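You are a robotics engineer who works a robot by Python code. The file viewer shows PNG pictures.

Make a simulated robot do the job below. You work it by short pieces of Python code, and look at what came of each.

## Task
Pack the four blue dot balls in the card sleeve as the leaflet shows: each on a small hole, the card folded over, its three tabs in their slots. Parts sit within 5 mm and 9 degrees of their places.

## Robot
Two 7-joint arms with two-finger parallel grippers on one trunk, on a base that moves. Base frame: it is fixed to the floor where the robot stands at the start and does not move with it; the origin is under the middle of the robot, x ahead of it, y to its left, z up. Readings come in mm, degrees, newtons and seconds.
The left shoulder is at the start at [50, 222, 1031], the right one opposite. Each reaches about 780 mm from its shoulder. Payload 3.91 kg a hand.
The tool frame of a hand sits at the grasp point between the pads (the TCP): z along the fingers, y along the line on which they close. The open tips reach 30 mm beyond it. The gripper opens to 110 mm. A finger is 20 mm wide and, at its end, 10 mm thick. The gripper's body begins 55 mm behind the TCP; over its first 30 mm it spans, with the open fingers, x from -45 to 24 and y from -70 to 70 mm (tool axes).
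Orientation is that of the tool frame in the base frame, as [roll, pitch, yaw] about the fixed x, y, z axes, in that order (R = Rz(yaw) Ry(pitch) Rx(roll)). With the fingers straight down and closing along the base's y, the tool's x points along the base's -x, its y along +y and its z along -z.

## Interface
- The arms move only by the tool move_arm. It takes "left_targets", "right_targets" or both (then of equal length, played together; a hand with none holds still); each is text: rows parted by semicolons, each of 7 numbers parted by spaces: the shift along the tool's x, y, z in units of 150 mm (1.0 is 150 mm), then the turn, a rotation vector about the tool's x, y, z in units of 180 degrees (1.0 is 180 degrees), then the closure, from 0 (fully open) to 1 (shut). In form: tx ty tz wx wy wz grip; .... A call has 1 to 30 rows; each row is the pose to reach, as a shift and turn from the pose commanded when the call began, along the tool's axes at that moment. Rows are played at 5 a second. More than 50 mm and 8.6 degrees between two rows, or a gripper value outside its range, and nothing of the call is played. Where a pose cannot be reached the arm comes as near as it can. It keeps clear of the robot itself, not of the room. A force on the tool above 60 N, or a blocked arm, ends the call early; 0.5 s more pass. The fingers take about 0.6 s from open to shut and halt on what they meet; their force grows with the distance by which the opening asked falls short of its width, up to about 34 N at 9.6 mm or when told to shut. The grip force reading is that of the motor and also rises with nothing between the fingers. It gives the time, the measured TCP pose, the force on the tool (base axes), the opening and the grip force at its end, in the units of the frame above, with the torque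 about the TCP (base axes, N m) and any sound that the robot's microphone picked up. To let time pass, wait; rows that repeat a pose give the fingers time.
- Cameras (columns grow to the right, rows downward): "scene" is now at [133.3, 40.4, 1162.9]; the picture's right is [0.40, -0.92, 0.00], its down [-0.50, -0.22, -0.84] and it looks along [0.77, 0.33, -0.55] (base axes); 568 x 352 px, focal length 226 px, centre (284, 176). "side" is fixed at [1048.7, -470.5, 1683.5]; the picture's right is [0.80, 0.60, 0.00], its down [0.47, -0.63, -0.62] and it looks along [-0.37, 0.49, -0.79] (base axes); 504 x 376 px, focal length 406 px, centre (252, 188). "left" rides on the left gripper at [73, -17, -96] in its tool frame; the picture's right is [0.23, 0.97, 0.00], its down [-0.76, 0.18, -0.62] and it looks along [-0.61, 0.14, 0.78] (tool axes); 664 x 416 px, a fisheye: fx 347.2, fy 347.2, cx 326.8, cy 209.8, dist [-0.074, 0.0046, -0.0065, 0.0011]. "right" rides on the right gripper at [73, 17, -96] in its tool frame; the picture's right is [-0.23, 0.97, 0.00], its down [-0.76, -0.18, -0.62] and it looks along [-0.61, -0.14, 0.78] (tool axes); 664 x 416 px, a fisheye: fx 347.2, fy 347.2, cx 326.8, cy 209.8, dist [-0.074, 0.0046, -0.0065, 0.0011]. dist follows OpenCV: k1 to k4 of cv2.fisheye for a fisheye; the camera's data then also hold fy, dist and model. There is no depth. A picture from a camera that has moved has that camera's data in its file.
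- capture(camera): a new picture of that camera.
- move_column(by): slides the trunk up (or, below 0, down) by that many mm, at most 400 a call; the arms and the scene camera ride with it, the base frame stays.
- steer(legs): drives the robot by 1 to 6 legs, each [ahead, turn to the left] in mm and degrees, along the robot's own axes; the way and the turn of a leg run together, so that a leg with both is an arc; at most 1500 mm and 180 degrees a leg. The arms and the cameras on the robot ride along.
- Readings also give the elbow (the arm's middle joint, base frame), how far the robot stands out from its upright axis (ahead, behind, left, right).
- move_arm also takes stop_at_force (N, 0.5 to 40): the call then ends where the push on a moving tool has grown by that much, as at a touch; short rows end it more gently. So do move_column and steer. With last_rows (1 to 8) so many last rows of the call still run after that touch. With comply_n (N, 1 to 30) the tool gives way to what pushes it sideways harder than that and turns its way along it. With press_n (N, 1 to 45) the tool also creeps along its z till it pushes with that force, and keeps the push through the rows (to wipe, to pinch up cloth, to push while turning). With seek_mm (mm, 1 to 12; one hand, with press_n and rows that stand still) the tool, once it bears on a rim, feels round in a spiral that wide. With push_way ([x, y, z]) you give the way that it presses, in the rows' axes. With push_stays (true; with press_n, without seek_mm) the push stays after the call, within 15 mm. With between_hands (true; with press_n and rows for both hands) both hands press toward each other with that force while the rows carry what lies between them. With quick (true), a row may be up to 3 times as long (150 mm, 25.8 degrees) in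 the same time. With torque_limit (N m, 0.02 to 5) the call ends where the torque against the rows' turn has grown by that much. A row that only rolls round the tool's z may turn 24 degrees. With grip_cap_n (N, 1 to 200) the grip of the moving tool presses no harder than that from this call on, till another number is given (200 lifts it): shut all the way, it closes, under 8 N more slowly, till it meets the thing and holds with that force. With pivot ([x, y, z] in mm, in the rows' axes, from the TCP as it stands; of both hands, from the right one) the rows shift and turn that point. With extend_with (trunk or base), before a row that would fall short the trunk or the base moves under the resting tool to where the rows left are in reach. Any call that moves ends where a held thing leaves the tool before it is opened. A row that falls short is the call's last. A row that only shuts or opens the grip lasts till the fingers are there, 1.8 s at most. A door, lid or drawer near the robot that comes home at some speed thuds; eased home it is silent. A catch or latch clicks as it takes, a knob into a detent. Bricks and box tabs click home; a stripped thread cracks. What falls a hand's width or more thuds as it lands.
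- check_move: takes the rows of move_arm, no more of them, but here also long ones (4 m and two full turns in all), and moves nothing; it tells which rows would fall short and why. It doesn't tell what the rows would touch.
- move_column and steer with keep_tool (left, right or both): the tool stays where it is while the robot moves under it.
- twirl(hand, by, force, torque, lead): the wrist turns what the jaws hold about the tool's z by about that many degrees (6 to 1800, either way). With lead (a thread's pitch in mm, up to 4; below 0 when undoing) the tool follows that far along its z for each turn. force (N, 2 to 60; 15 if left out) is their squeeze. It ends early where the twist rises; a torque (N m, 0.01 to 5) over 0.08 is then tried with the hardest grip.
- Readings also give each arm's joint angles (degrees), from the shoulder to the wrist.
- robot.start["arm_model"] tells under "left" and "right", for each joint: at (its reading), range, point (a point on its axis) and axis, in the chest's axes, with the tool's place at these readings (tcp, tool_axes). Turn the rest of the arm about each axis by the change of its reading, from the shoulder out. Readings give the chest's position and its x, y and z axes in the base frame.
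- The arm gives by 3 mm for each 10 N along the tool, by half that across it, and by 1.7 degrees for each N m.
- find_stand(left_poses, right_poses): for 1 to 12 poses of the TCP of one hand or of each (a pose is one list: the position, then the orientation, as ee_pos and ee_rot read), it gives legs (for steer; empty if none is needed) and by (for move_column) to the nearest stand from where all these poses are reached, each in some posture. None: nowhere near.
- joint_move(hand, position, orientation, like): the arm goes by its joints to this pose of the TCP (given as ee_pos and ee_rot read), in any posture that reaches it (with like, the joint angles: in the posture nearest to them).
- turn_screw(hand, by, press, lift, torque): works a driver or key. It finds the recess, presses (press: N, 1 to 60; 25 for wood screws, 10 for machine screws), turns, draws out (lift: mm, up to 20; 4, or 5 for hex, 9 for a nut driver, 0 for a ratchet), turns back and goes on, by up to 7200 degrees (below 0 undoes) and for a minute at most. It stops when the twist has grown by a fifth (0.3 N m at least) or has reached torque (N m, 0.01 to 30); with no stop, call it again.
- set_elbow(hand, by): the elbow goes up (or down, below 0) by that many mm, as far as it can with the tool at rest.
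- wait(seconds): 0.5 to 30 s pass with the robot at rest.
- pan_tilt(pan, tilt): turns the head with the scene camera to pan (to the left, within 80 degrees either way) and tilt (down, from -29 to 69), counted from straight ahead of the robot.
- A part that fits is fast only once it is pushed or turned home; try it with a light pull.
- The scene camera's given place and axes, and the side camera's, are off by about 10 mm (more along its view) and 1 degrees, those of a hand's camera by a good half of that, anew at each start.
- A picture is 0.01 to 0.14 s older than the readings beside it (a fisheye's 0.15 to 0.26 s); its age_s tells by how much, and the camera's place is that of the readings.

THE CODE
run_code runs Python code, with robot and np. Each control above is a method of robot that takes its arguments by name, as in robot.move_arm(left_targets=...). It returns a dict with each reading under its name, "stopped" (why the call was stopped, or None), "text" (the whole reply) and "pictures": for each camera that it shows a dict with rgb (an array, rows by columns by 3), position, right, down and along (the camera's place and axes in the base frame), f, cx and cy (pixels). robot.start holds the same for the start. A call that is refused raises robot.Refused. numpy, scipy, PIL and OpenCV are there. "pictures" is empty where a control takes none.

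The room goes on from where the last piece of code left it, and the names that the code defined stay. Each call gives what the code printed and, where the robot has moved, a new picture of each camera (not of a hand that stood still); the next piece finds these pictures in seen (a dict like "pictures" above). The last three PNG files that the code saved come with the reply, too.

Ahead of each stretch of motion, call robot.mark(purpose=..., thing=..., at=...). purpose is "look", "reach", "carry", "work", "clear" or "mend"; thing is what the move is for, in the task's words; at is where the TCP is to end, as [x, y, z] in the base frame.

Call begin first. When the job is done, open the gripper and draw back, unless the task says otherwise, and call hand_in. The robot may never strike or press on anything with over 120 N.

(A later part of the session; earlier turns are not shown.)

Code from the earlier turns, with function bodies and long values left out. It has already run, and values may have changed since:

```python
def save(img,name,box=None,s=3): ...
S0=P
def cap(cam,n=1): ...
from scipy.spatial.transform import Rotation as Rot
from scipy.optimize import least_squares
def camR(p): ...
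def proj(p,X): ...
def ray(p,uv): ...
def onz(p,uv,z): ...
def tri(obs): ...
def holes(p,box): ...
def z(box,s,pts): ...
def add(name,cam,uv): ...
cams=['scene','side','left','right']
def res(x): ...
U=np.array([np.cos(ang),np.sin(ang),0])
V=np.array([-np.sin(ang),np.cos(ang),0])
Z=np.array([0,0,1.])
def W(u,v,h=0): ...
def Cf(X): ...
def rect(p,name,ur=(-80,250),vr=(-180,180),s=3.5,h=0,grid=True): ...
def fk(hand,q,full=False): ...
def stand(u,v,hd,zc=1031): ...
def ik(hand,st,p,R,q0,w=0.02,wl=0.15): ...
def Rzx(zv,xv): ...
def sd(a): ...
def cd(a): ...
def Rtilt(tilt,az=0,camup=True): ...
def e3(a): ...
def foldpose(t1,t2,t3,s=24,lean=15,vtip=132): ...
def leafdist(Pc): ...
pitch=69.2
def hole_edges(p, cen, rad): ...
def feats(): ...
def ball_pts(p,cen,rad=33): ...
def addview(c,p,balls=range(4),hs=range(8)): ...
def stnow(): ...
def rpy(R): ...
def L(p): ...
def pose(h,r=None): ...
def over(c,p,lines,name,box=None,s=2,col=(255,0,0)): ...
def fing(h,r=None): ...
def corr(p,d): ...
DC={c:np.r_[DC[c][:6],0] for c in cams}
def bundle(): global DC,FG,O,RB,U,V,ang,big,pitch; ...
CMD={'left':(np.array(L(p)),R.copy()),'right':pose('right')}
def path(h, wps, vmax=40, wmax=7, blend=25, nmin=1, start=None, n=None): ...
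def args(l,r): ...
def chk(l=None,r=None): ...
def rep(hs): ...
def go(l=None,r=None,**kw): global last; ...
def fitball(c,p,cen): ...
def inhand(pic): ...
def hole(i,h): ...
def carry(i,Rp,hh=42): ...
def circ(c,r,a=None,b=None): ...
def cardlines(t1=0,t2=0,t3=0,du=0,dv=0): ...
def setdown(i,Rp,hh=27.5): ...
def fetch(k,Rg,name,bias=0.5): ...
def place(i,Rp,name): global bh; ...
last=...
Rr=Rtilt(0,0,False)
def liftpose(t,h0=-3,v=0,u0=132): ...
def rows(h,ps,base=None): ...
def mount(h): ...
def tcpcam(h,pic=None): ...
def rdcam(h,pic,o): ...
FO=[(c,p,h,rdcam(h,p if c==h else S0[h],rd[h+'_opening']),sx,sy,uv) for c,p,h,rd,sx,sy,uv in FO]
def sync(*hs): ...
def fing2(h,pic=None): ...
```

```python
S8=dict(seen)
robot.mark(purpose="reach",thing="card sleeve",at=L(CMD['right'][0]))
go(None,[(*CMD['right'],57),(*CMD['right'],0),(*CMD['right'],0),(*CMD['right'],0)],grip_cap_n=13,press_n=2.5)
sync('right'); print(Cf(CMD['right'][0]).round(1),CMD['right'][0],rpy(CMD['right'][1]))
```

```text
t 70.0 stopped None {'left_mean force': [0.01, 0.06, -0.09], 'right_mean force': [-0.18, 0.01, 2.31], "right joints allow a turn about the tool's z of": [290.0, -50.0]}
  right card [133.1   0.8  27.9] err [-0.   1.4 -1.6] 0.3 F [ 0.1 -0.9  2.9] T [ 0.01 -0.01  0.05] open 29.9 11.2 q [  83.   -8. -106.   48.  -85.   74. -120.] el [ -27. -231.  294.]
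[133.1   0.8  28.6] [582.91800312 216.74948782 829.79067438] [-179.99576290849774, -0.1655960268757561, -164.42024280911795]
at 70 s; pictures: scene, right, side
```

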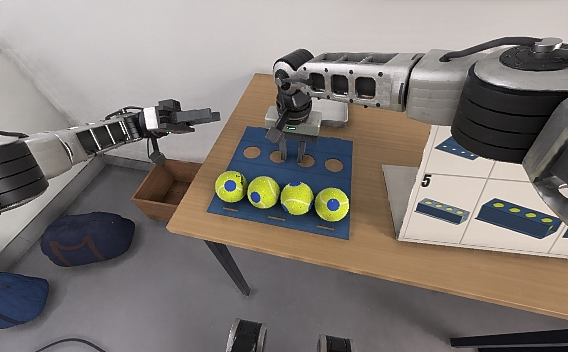

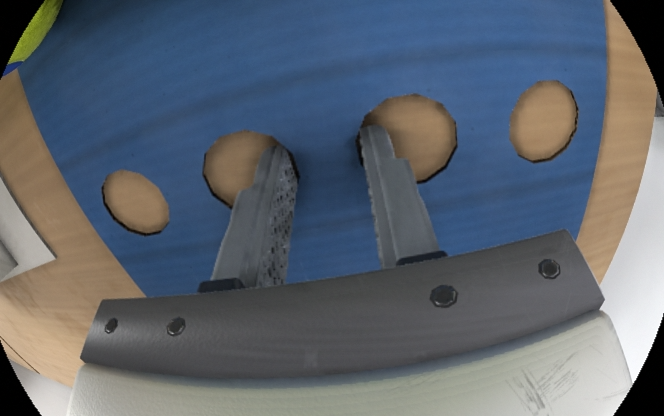

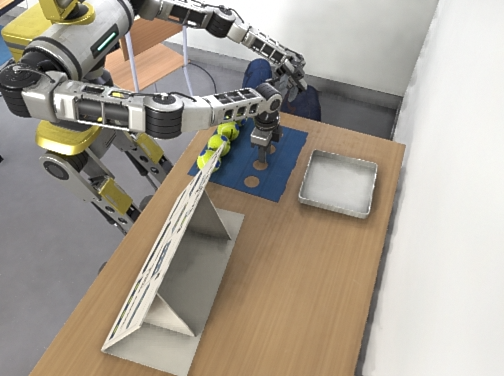

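```python
S9=dict(seen)
pg0,Rg0=CMD['right']; piv=pg0-96*U; piv[2]=801.2
def lift(t):
    Q=Rot.from_rotvec(-np.radians(t)*V).as_matrix(); return piv+Q@(pg0-piv),Q@Rg0,0
robot.mark(purpose="work",thing="card sleeve",at=L(lift(45)[0]))
go(None,[lift(t) for t in (1,3,6,9,12,14.5,16)])
print(Cf(tcpcam('right')[0]).round(1),Cf(CMD['right'][0]).round(1))
save(cap('scene')['rgb'],'a.png',(190,90,370,260),6)
```

```text
t 71.6 stopped None {"right joints allow a turn about the tool's z of": [300.0, -70.0]}
  right card [122.1  -1.1  52.7] err [ 1.  -1.6 -1.2] 0.3 F [ 0.6 -0.3 -0.4] T [0.07 0.04 0.07] open 29.5 11.0 q [  91.   -2. -111.   72.  -99.   67.  -98.] el [ -16. -258.  333.]
[122.3  -1.4  53.1] [121.5   0.8  54. ]
at 72 s; pictures: scene, right, side, a.png
```

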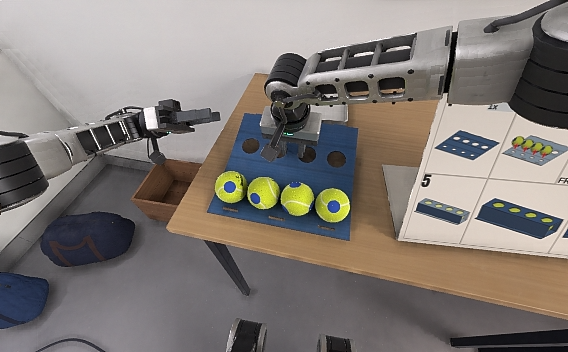

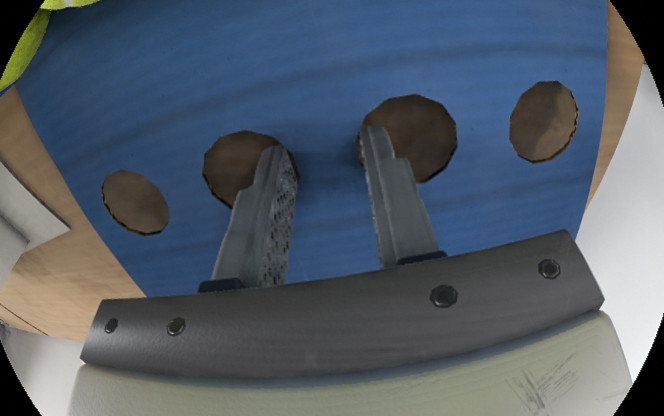

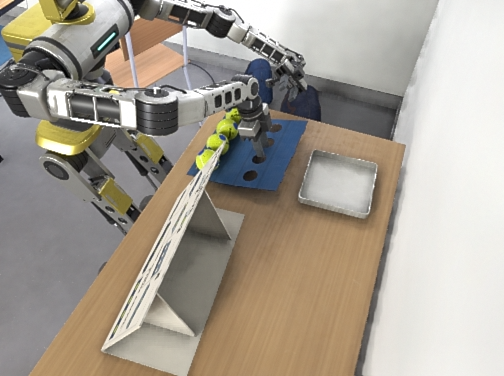

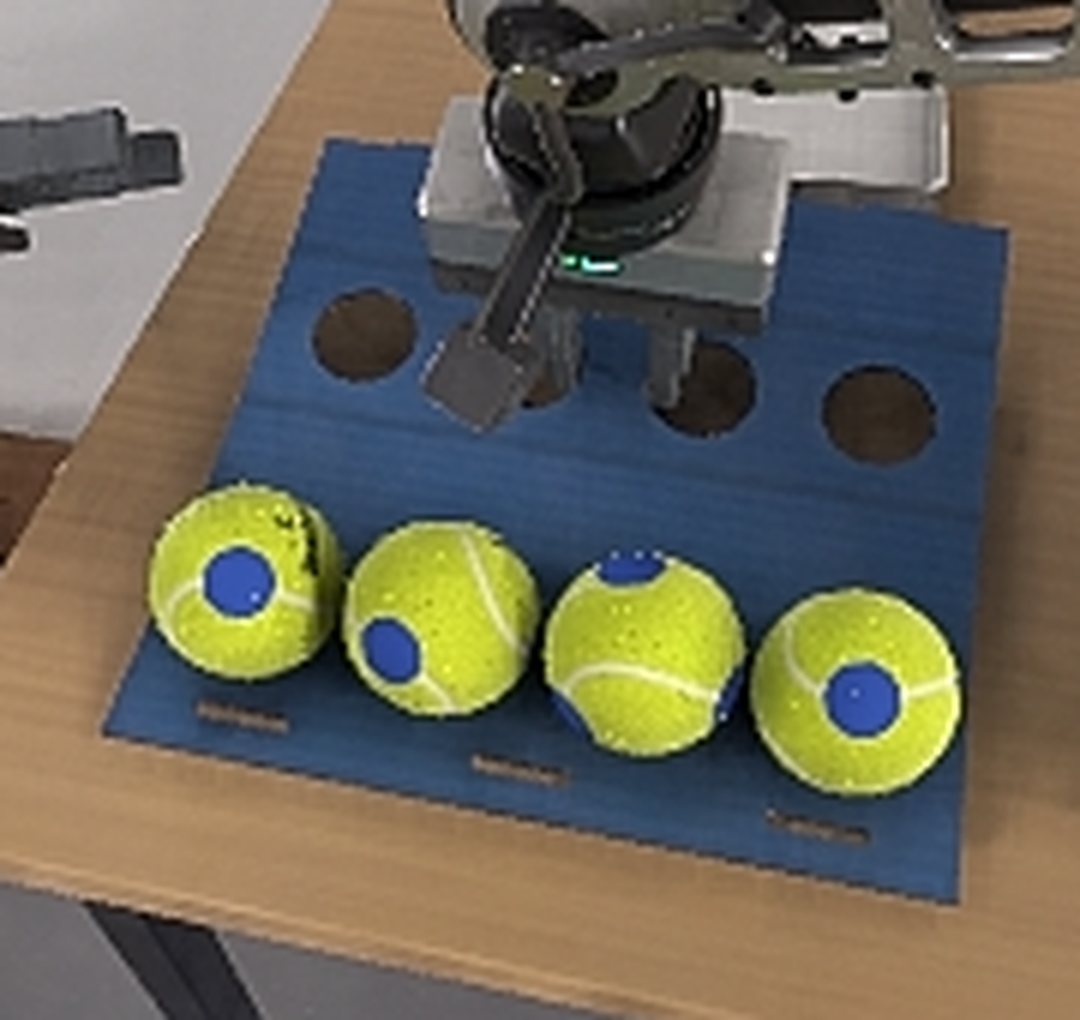

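```python
go(None,[lift(t) for t in (17.5,20.5,24,28,32,36,39.5,42.5,44.3,45)]+[lift(45)]*2)
print(Cf(tcpcam('right')[0]).round(1),Cf(CMD['right'][0]).round(1))
pl=cap('left')
over('left',pl,cardlines(45,0,0,2,-1),'a.png',None,2)
over('scene',cap('scene'),cardlines(45,0,0,2,-1),'b.png',(190,70,380,260),5)
over('side',cap('side'),cardlines(45,0,0,2,-1),'c.png',(170,60,330,210),6)
```

```text
t 74.1 stopped None {'left_mean force': [0.15, 0.32, 0.07], 'right_mean force': [1.06, 0.33, 0.19], "right joints allow a turn about the tool's z of": [260.0, -120.0]}
  right card [85.8 -0.8 87. ] err [ 1.4 -1.2 -1.1] 0.4 F [ 1.9  0.3 -0.5] T [0.05 0.1  0.02] open 30.0 12.0 q [  99.   -5. -120.   97. -130.   75.  -60.] el [ -21. -246.  369.]
[86.8 -1.3 86.1] [84.8  0.8 88.1]
at 74 s; pictures: scene, right, side, a.png, b.png, c.png
```

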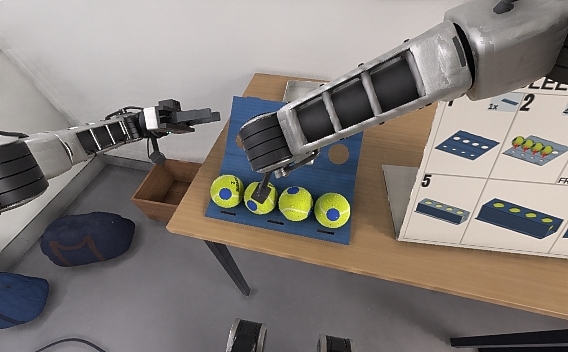

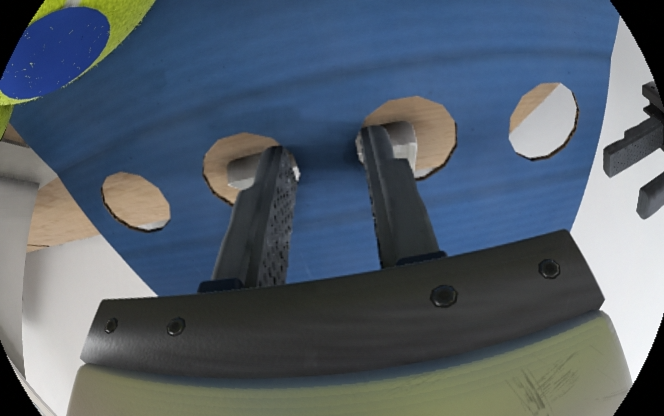

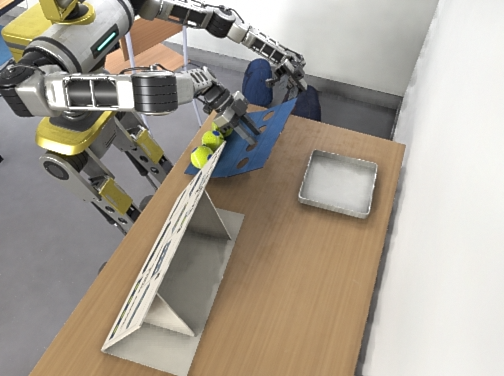

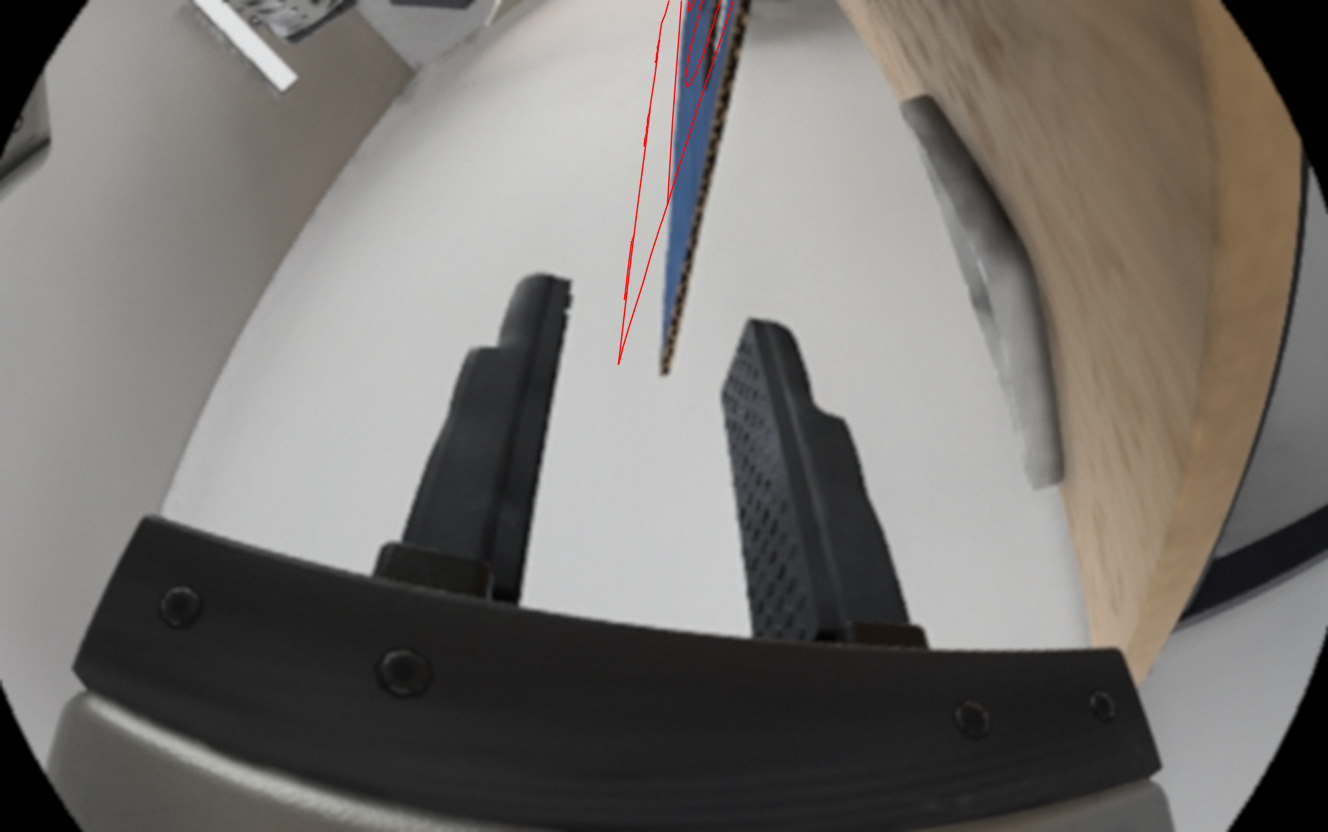

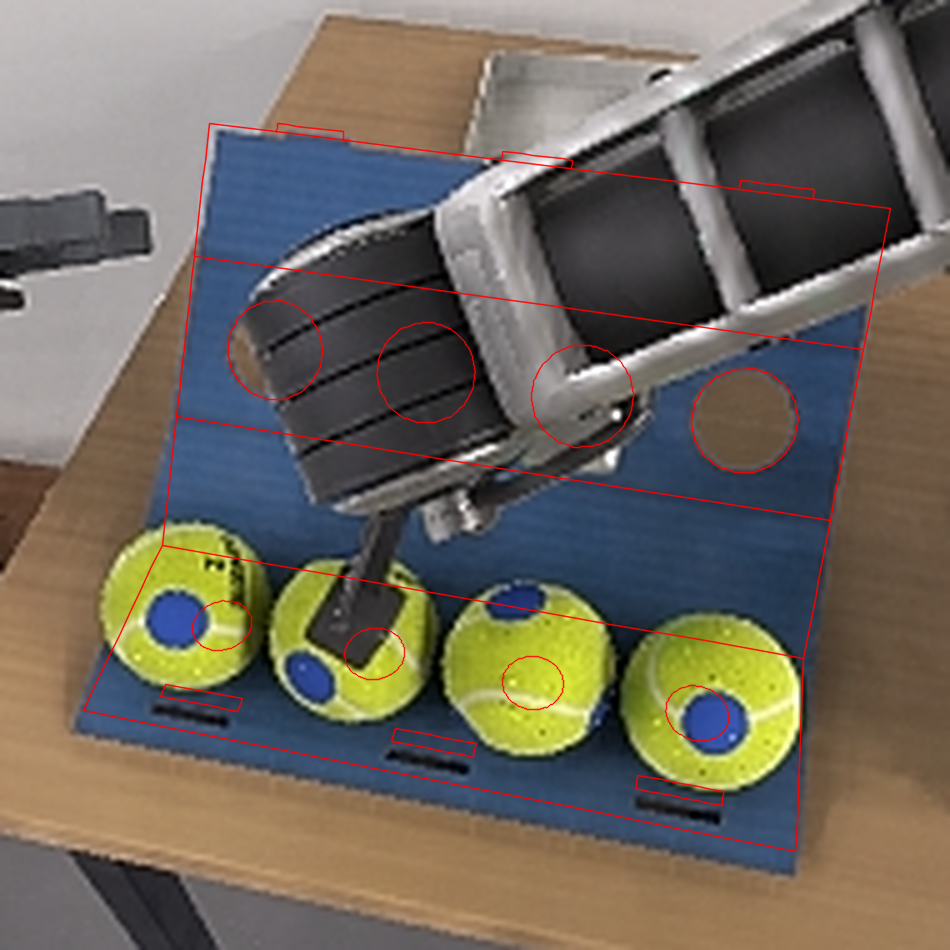

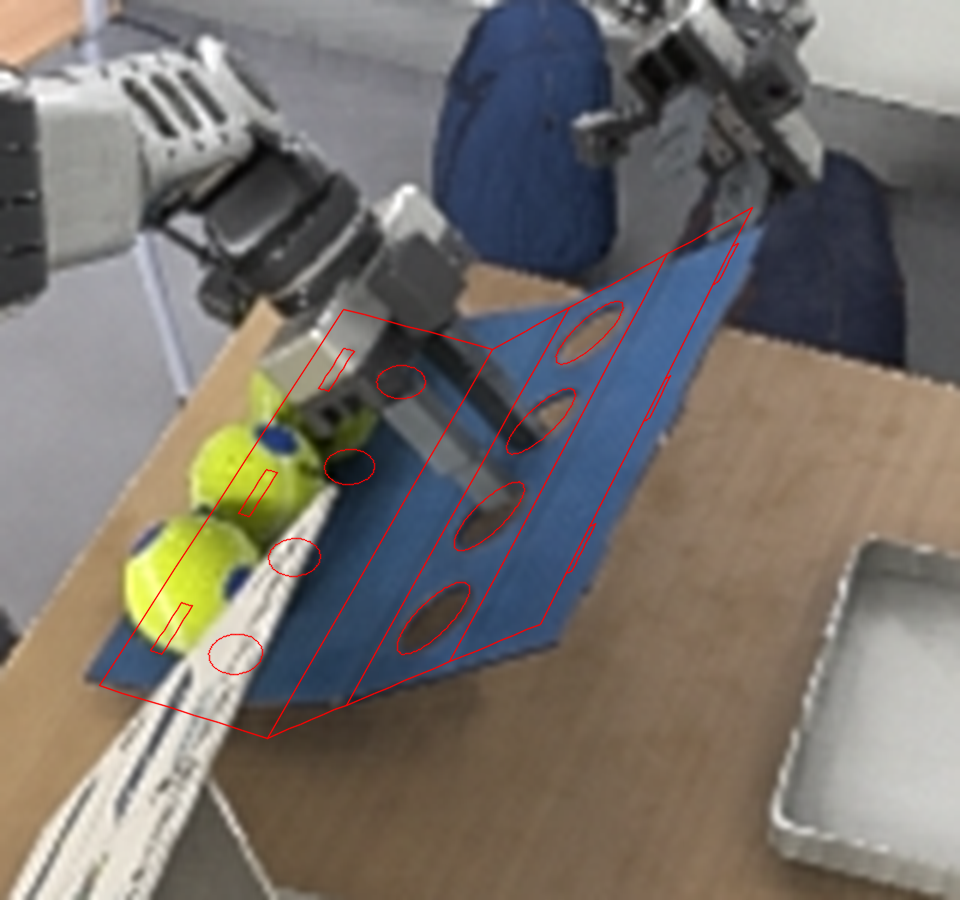

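```python
S10={c:cap(c,3) for c in cams}
HT=1.3  # card top over O
def chain(x):
    # x: du,dv,yaw,alpha,t1,t2,t3 ; mid-plane points and axes
    du,dv,yw,al,t1,t2,t3=x[:7]; u=cd(yw)*U+sd(yw)*V; v=-sd(yw)*U+cd(yw)*V
    e=lambda a: cd(a)*u+sd(a)*Z
    P0=W(du,dv,0)-52*u; P1=P0+88*e(al); P2=P1+59.6*e(al+t1); P3=P2+72*e(al+t1+t2); P4=P3+58*e(al+t1+t2+t3)
    return [P0,P1,P2,P3,P4],[e(al),e(al+t1),e(al+t1+t2),e(al+t1+t2+t3)],v
def model(x):
    Ps,E,v=chain(x); out=[]
    for k in range(4): out.append(np.array([Ps[k]-146*v,Ps[k]+146*v,Ps[k+1]+146*v,Ps[k+1]-146*v,Ps[k]-146*v]))
    for vv in (-100,0,100):
        out.append(np.array([Ps[0]+a*E[0]+(vv+b)*v+1.2*Z for a,b in [(13,-17),(13,17),(19,17),(19,-17),(13,-17)]]))
        out.append(np.array([Ps[4]+a*E[3]+(vv+b)*v for a,b in [(0,-15),(3.3,-15),(3.3,15),(0,15)]]))
    for i in range(4): out.append(circ(Ps[2]+36*E[2]+(1.5-i)*pitch*v,22,E[2],v))
    return out
def pt(x,k,s,vv,n=0):
    Ps,E,v=chain(x); return Ps[k]+s*E[k]+vv*v+n*np.cross(E[k],v)
def fitchain(ob,x0,S,sig=None,extra=None):
    C={c:corr(S[c],DC[c]) for c in S}; x0=np.array(x0,float); sig=np.array(sig or [50]*7,float)
    def f(x):
        r=[]
        for c,a,uv in ob: r+=list(proj(C[c],pt(x,*a))[0]-uv)
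        return np.r_[r,(x-x0)/sig,extra(x) if extra else []]
    s=least_squares(f,x0); print('fit',s.x.round(1),'res',s.fun.round(1)); return s.x
ob=[]
for a,uv in zip([(0,0,146),(0,0,-146),(3,58,146),(0,16,100),(0,16,0),(0,16,-100),(2,36,-103.7),(0,52,103.7,32),(0,52,34.6,32),(0,52,-34.6,32),(0,52,-103.7,32)],z((190,70),5,[(73,730),(795,875),(217,129),(191,715),(428,763),(678,810),(746,421),(185,606),(352,640),(529,668),(712,702)])): ob.append(('scene',a,np.array(uv)))
for a,uv in zip([(0,0,-146),(3,58,-146),(3,58,146),(2,36,-103.7),(0,52,-103.7,32)],z((170,60),6,[(84,680),(557,643),(764,226),(437,620),(196,585)])): ob.append(('side',a,np.array(uv)))
ob.append(('left',(3,58,146),np.array([332.5,187.5])))
ob+= [('right',(2,36,-103.7),np.array([135.5,202.5])),('right',(2,36,103.7),np.array([544.5,122.]))]
xs=fitchain(ob,[-8,0,0,10,25,10,-3],S10)
over('side',S10['side'],model(xs),'a.png',(170,60,330,210),6)
over('right',S10['right'],model(xs),'b.png',None,2)
over('left',S10['left'],model(xs),'c.png',(200,0,460,260),4)
```

```text
fit [-8.1 -1.1 -0.1 13.3  8.8 18.5 -3.1] res [ 0.1  0.3 -0.   0.5  0.9  0.3 -0.  -0.  -0.1 -0.3  0.1  0.3 -0.3 -0.1  0.5 -0.2  0.5 -0.9  0.  -0.  -0.3 -0.1 -0.7 -0.   0.6  0.6  0.9  0.4  0.   0.4 -0.7
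 -0.4 -0.4 -0.7  0.5 -1.   0.6  0.9 -0.  -0.  -0.   0.1 -0.3  0.2 -0. ]
at 74 s; pictures: a.png, b.png, c.png
```

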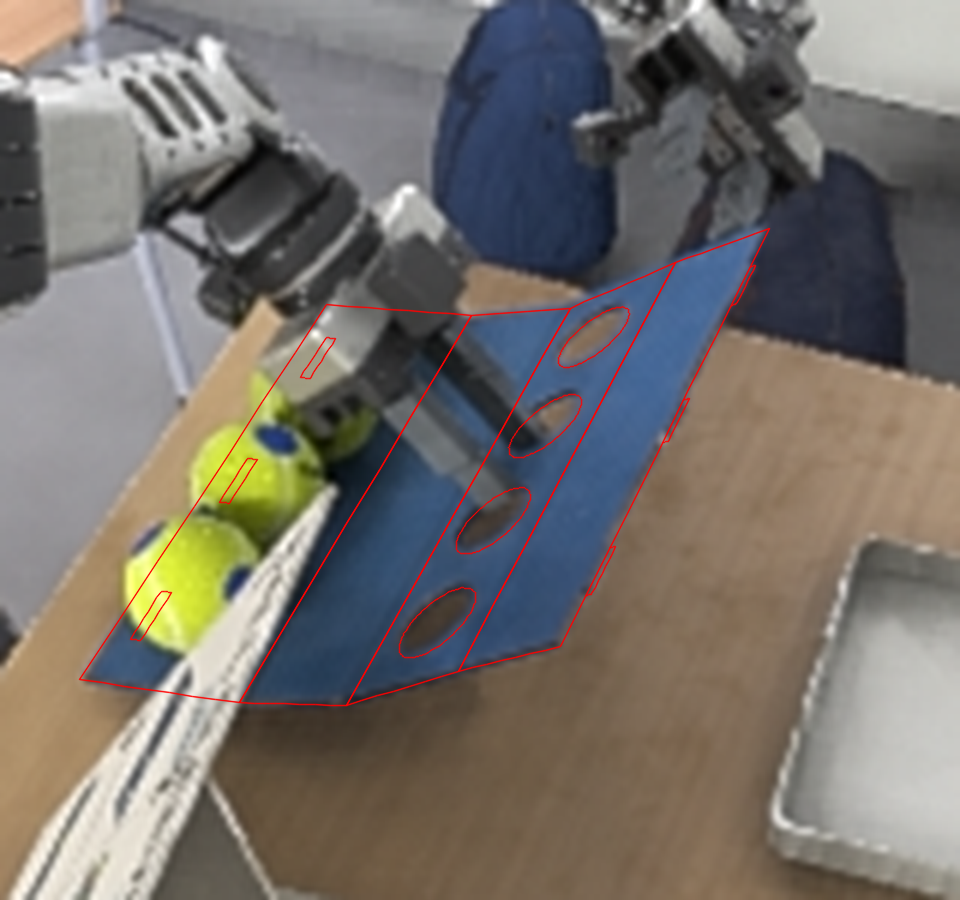

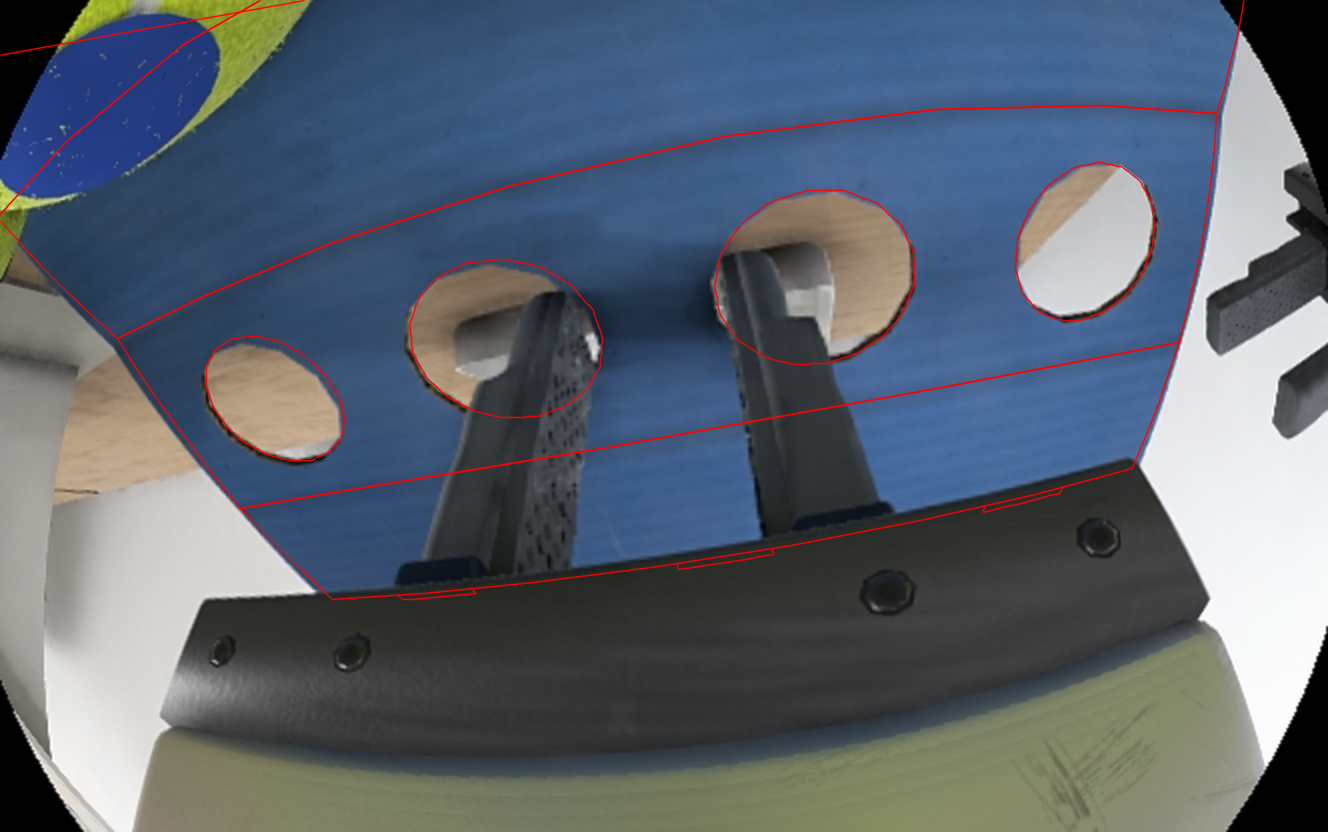

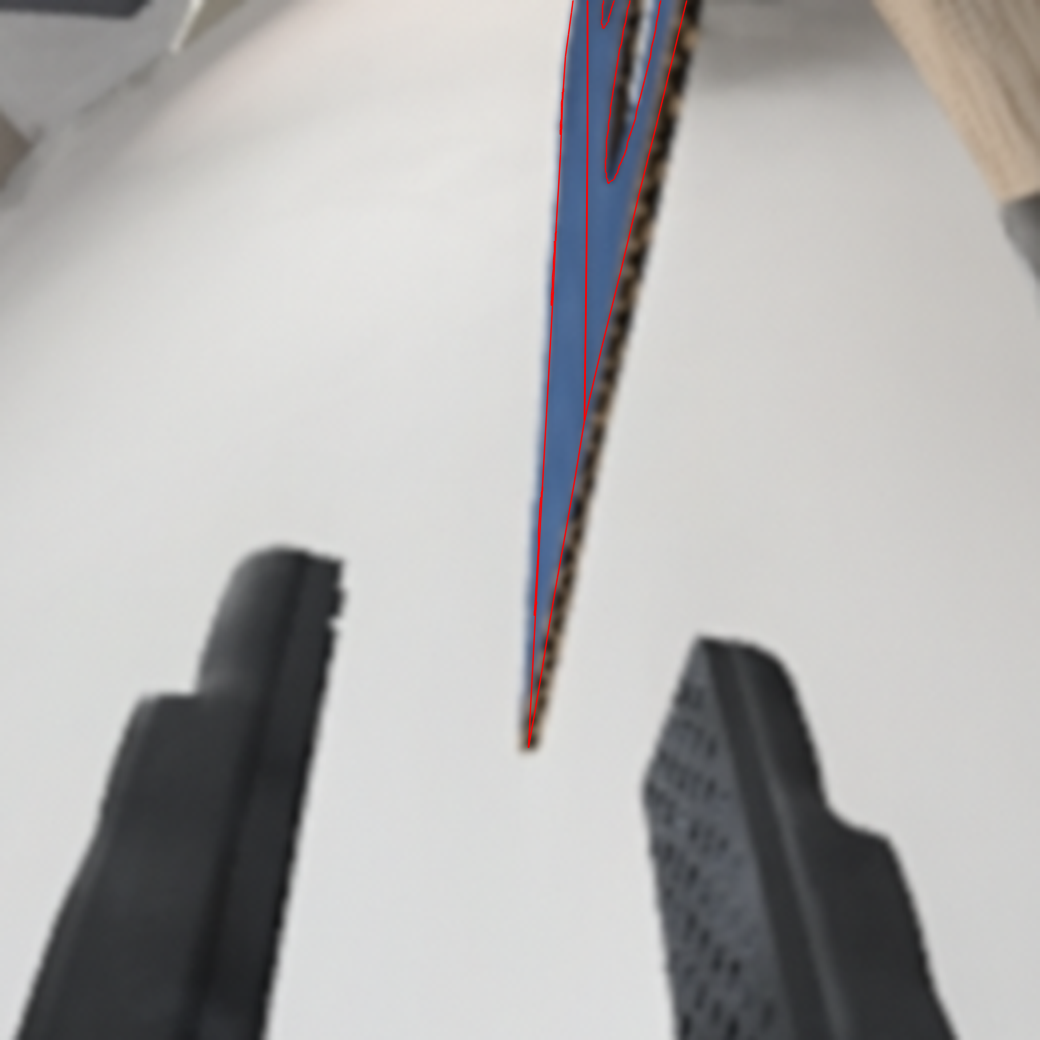

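```python
def grippose(x,s=21,lean=15,vtip=129):
    Ps,E,v=chain(x); zv=-v*cd(lean)+E[3]*sd(lean)
    return pt(x,3,s,vtip)-30*zv,Rzx(zv,-E[3])
sync('left')
pgl,Rgl=grippose(xs); print(Cf(pgl).round(1),(Rgl.T@(CMD['left'][0]-pgl)).round(1))
l=path('left',[(pgl-24*Rgl[:,2],Rgl,26),(pgl,Rgl,20)],vmax=10,wmax=3,blend=8)
if chk(l):
    robot.mark(purpose="reach",thing="card sleeve, the panel with the tabs",at=L(pgl))
    go(l+[l[-1]]*2); rep(['right'])
    S11={c:cap(c,2) for c in cams}
    p,R=tcpcam('left',S11['left']); print((Rgl.T@(p-pgl)).round(1),np.degrees(Rot.from_matrix(Rgl.T@R).as_rotvec()).round(2))
    over('left',S11['left'],model(xs),'a.png',(200,0,460,300),3.5)
    over('right',S11['right'],model(xs)+fing2('left',S11['left']),'b.png',(480,60,664,280),4.5)
```

```text
[146.3 156.6  97.4] [ -1.3  -5.9 -51.5]
check: every row is in reach
t 76.2 stopped None {'left_mean force': [-0.01, -0.01, 0.17], 'right_mean force': [0.46, 0.51, 0.52], "left joints allow a turn about the tool's z of": [300.0, -60.0]}
  left card [144.3 156.3  98.5] err [-1.9 -0.8  1.2] 0.1 F [-0.3  0.3 -0.1] T [ 0.01 -0.   -0.02] open 21.6 0.1 q [ 54.  41. -78.  47.   3.  82. 114.] el [-151.  332.  202.]
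t 76.2 stopped None {'left_mean force': [-0.01, -0.01, 0.17], 'right_mean force': [0.46, 0.51, 0.52], "left joints allow a turn about the tool's z of": [300.0, -60.0]}
  right card [85.5 -0.9 86.7] err [ 1.1 -1.4 -1.4] 0.4 F [ 0.7 -0.8  0.3] T [ 0.02  0.08 -0.04] open 30.0 11.7 q [  99.   -5. -120.   97. -129.   75.  -60.] el [ -21. -246.  369.]
[ 2.  -2.1  2. ] [ 0.11  0.09 -0.11]
at 76 s; pictures: scene, left, side, a.png, b.png
```

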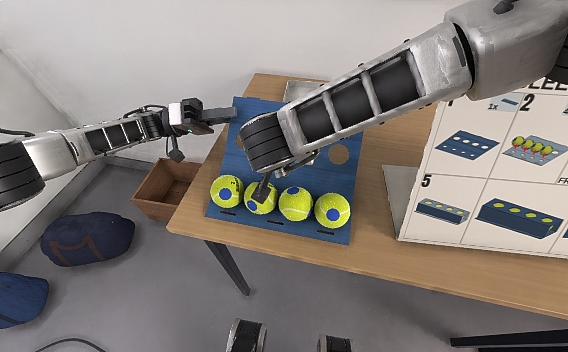

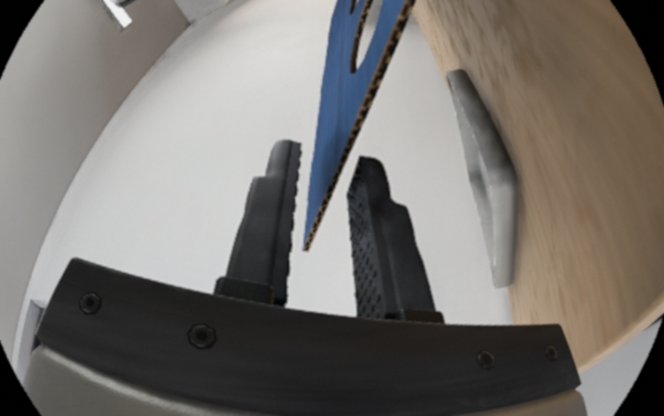

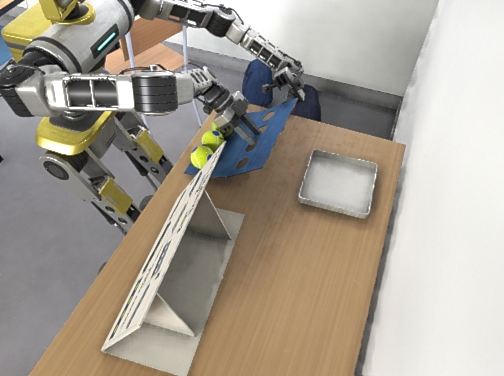

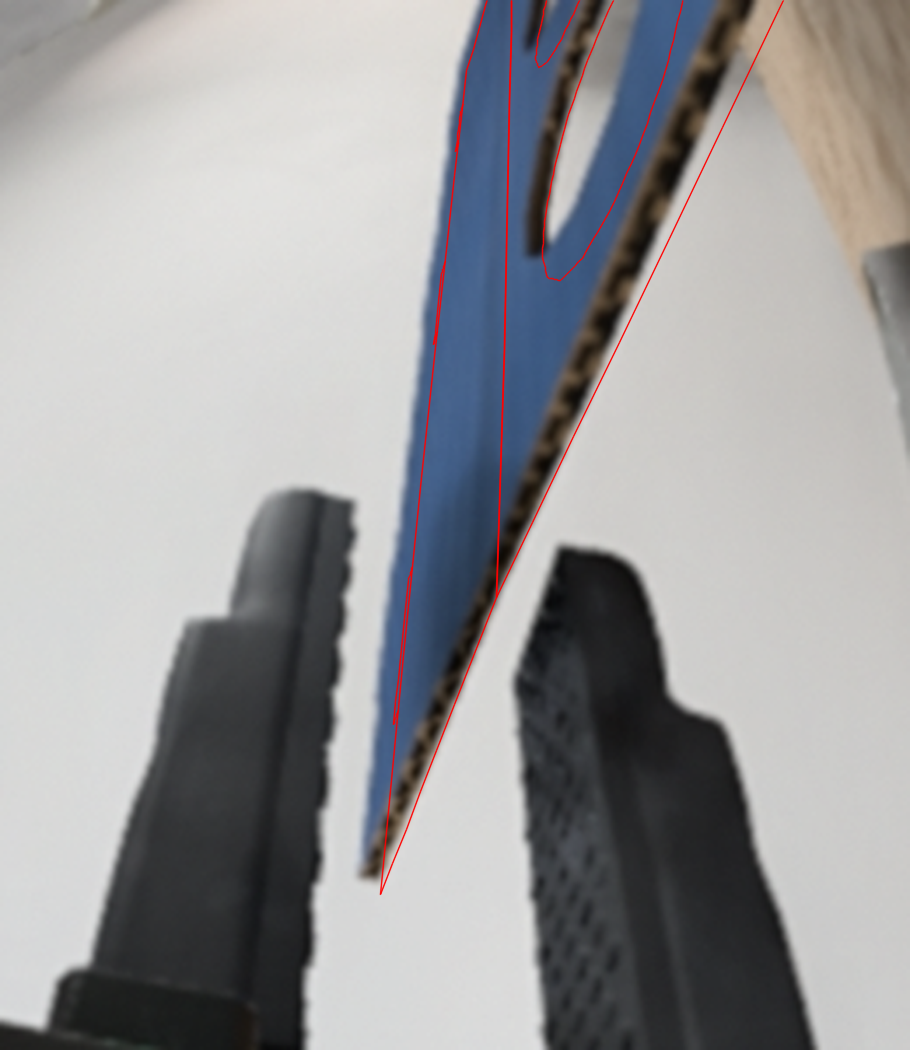

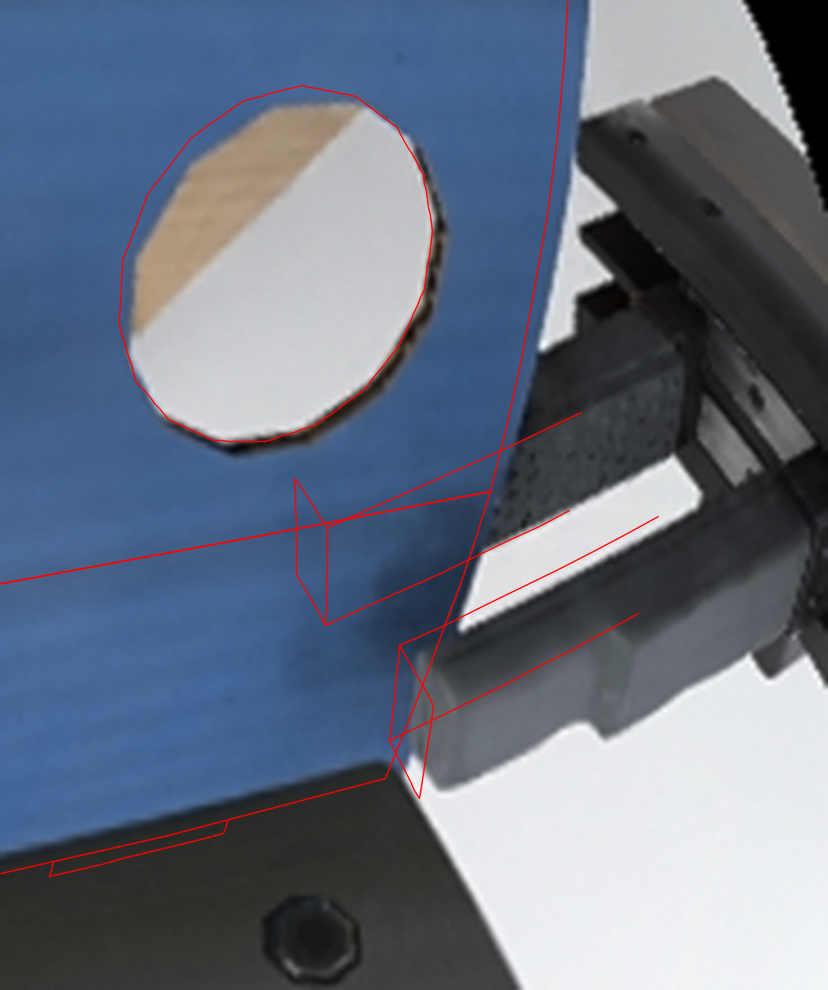

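```python
go([(pgl,Rgl,0)],grip_cap_n=200); rep(['right'])
Rh=Rtilt(45,0,False)
def holdpose(x,vv,ue=-30,up=0):
    edge=pt(x,0,52+ue,vv,1.25)+up*Z
    return edge-10*Rh[:,0]-30*Rh[:,2]
for vv in (103.7,34.6,-34.6):
    p=holdpose(xs,vv); q,e,el=ik('right',stnow(),p,Rh,np.array(last['right_joint angles'])); print(vv,Cf(p).round(),q.round(),round(e,1),Cf(el).round())
    chk(None,[(W(40,0,125),Rh,58),(p+70*Z-20*Rh[:,2],Rh,58),(p-20*Rh[:,2],Rh,58),(p-5*Z,Rh,58)])
```

```text
t 76.8 stopped None {'left_mean force': [0.56, -0.1, -0.22], 'right_mean force': [0.12, 0.46, 0.8], "left joints allow a turn about the tool's z of": [300.0, -60.0]}
  left card [144.5 156.7  98. ] err [-1.8 -0.4  0.7] 0.2 F [0.5 0.1 0.2] T [ 0.   -0.06  0.04] open 1.8 34.1 q [ 54.  41. -78.  47.   3.  81. 114.] el [-151.  332.  202.]
t 76.8 stopped None {'left_mean force': [0.56, -0.1, -0.22], 'right_mean force': [0.12, 0.46, 0.8], "left joints allow a turn about the tool's z of": [300.0, -60.0]}
  right card [84.8 -0.6 86.3] err [ 0.4 -1.3 -1.8] 0.5 F [-0.5  0.5  2.1] T [-0.    0.09  0.01] open 30.0 11.7 q [  99.   -5. -120.   97. -129.   75.  -60.] el [ -18. -245.  374.]
103.7 [-53. 103.  35.] [  68.  -23. -109.   86. -149.  101.  -62.] 0.2 [ -73. -155.  231.]
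check: every row is in reach
34.6 [-53.  34.  35.] [  76.  -14. -115.  103. -144.  101.  -52.] 0.1 [ -41. -198.  261.]
check: every row is in reach
-34.6 [-53. -36.  35.] [  85.   -7. -123.  118. -142.   98.  -41.] 0.1 [ -22. -233.  299.]
check: every row is in reach
at 77 s; pictures: scene, left, side
```

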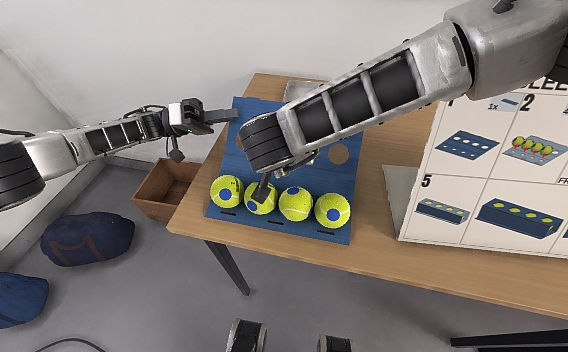

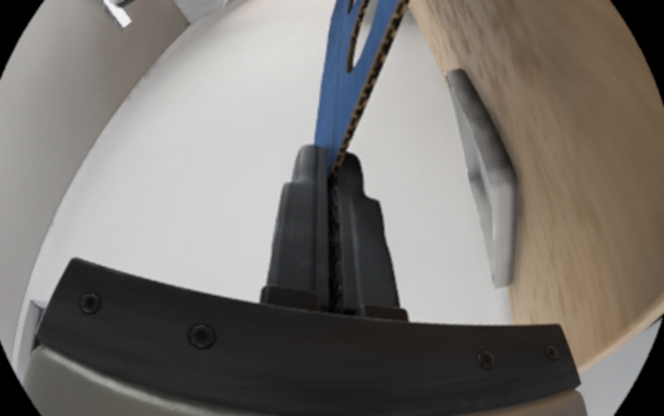

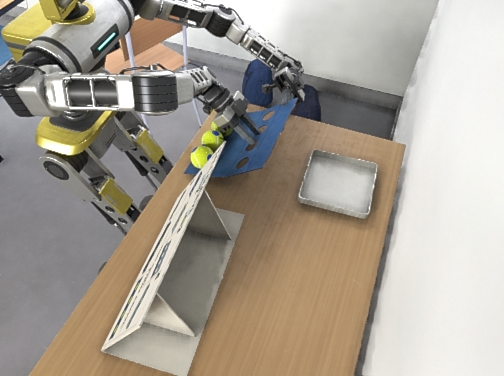

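```python
S12=dict(seen)
def best(h,pic=None):
    a=pose(h); b=tcpcam(h,pic); R=Rot.from_matrix([a[1],b[1]]).mean().as_matrix()
    return (a[0]+b[0])/2,R
CMD['right']=(W(85.8,-0.9,86.5),best('right')[1])
ph=holdpose(xs,34.6,-29.5)
robot.mark(purpose="reach",thing="card sleeve's base, to hold it down",at=L(ph))
p0,R0=CMD['right']
rr=[(p0,R0,52),(p0-1*R0[:,2],R0,58)]+path('right',[(W(52,2,121),Rh,58),(W(-45,33.5,119),Rh,58),(W(-80,33.5,76),Rh,58),(ph-16*Rh[:,2]+4*Z,Rh,58)],vmax=22,blend=15,start=(p0-R0[:,2],R0,58))
if chk(None,rr):
    go(None,rr+[rr[-1]]*2); rep(['left'])
    S13={c:cap(c,2) for c in cams}
    over('right',S13['right'],model(xs),'a.png',None,2)
    over('side',S13['side'],model(xs),'b.png',(170,60,330,210),6)
```

```text
check: every row is in reach
t 80.8 stopped None {'left_mean force': [0.27, -0.12, -0.22], 'right_mean force': [-0.11, 0.1, -0.35], "right joints allow a turn about the tool's z of": [240.0, -130.0], 'heard': 'thud, thud, thud, thud'}
  right card [-65.2  34.8  50. ] err [-1.6  0.8  0.1] 0.4 F [-0.4  0.5  0.4] T [-0.01  0.    0.01] open 57.7 0.1 q [  88.  -20. -119.  105. -133.   96.  -42.] el [ -42. -169.  318.]
t 80.8 stopped None {'left_mean force': [0.27, -0.12, -0.22], 'right_mean force': [-0.11, 0.1, -0.35], "right joints allow a turn about the tool's z of": [240.0, -130.0], 'heard': 'thud, thud, thud, thud'}
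  left card [144.4 156.2  98.8] err [-1.8 -0.9  1.5] 0.2 F [-0.9  0.7  0.3] T [0.04 0.11 0.02] open 1.8 33.9 q [ 54.  41. -78.  47.   3.  82. 114.] el [-151.  332.  204.]
at 82 s; pictures: scene, right, side, a.png, b.png
```

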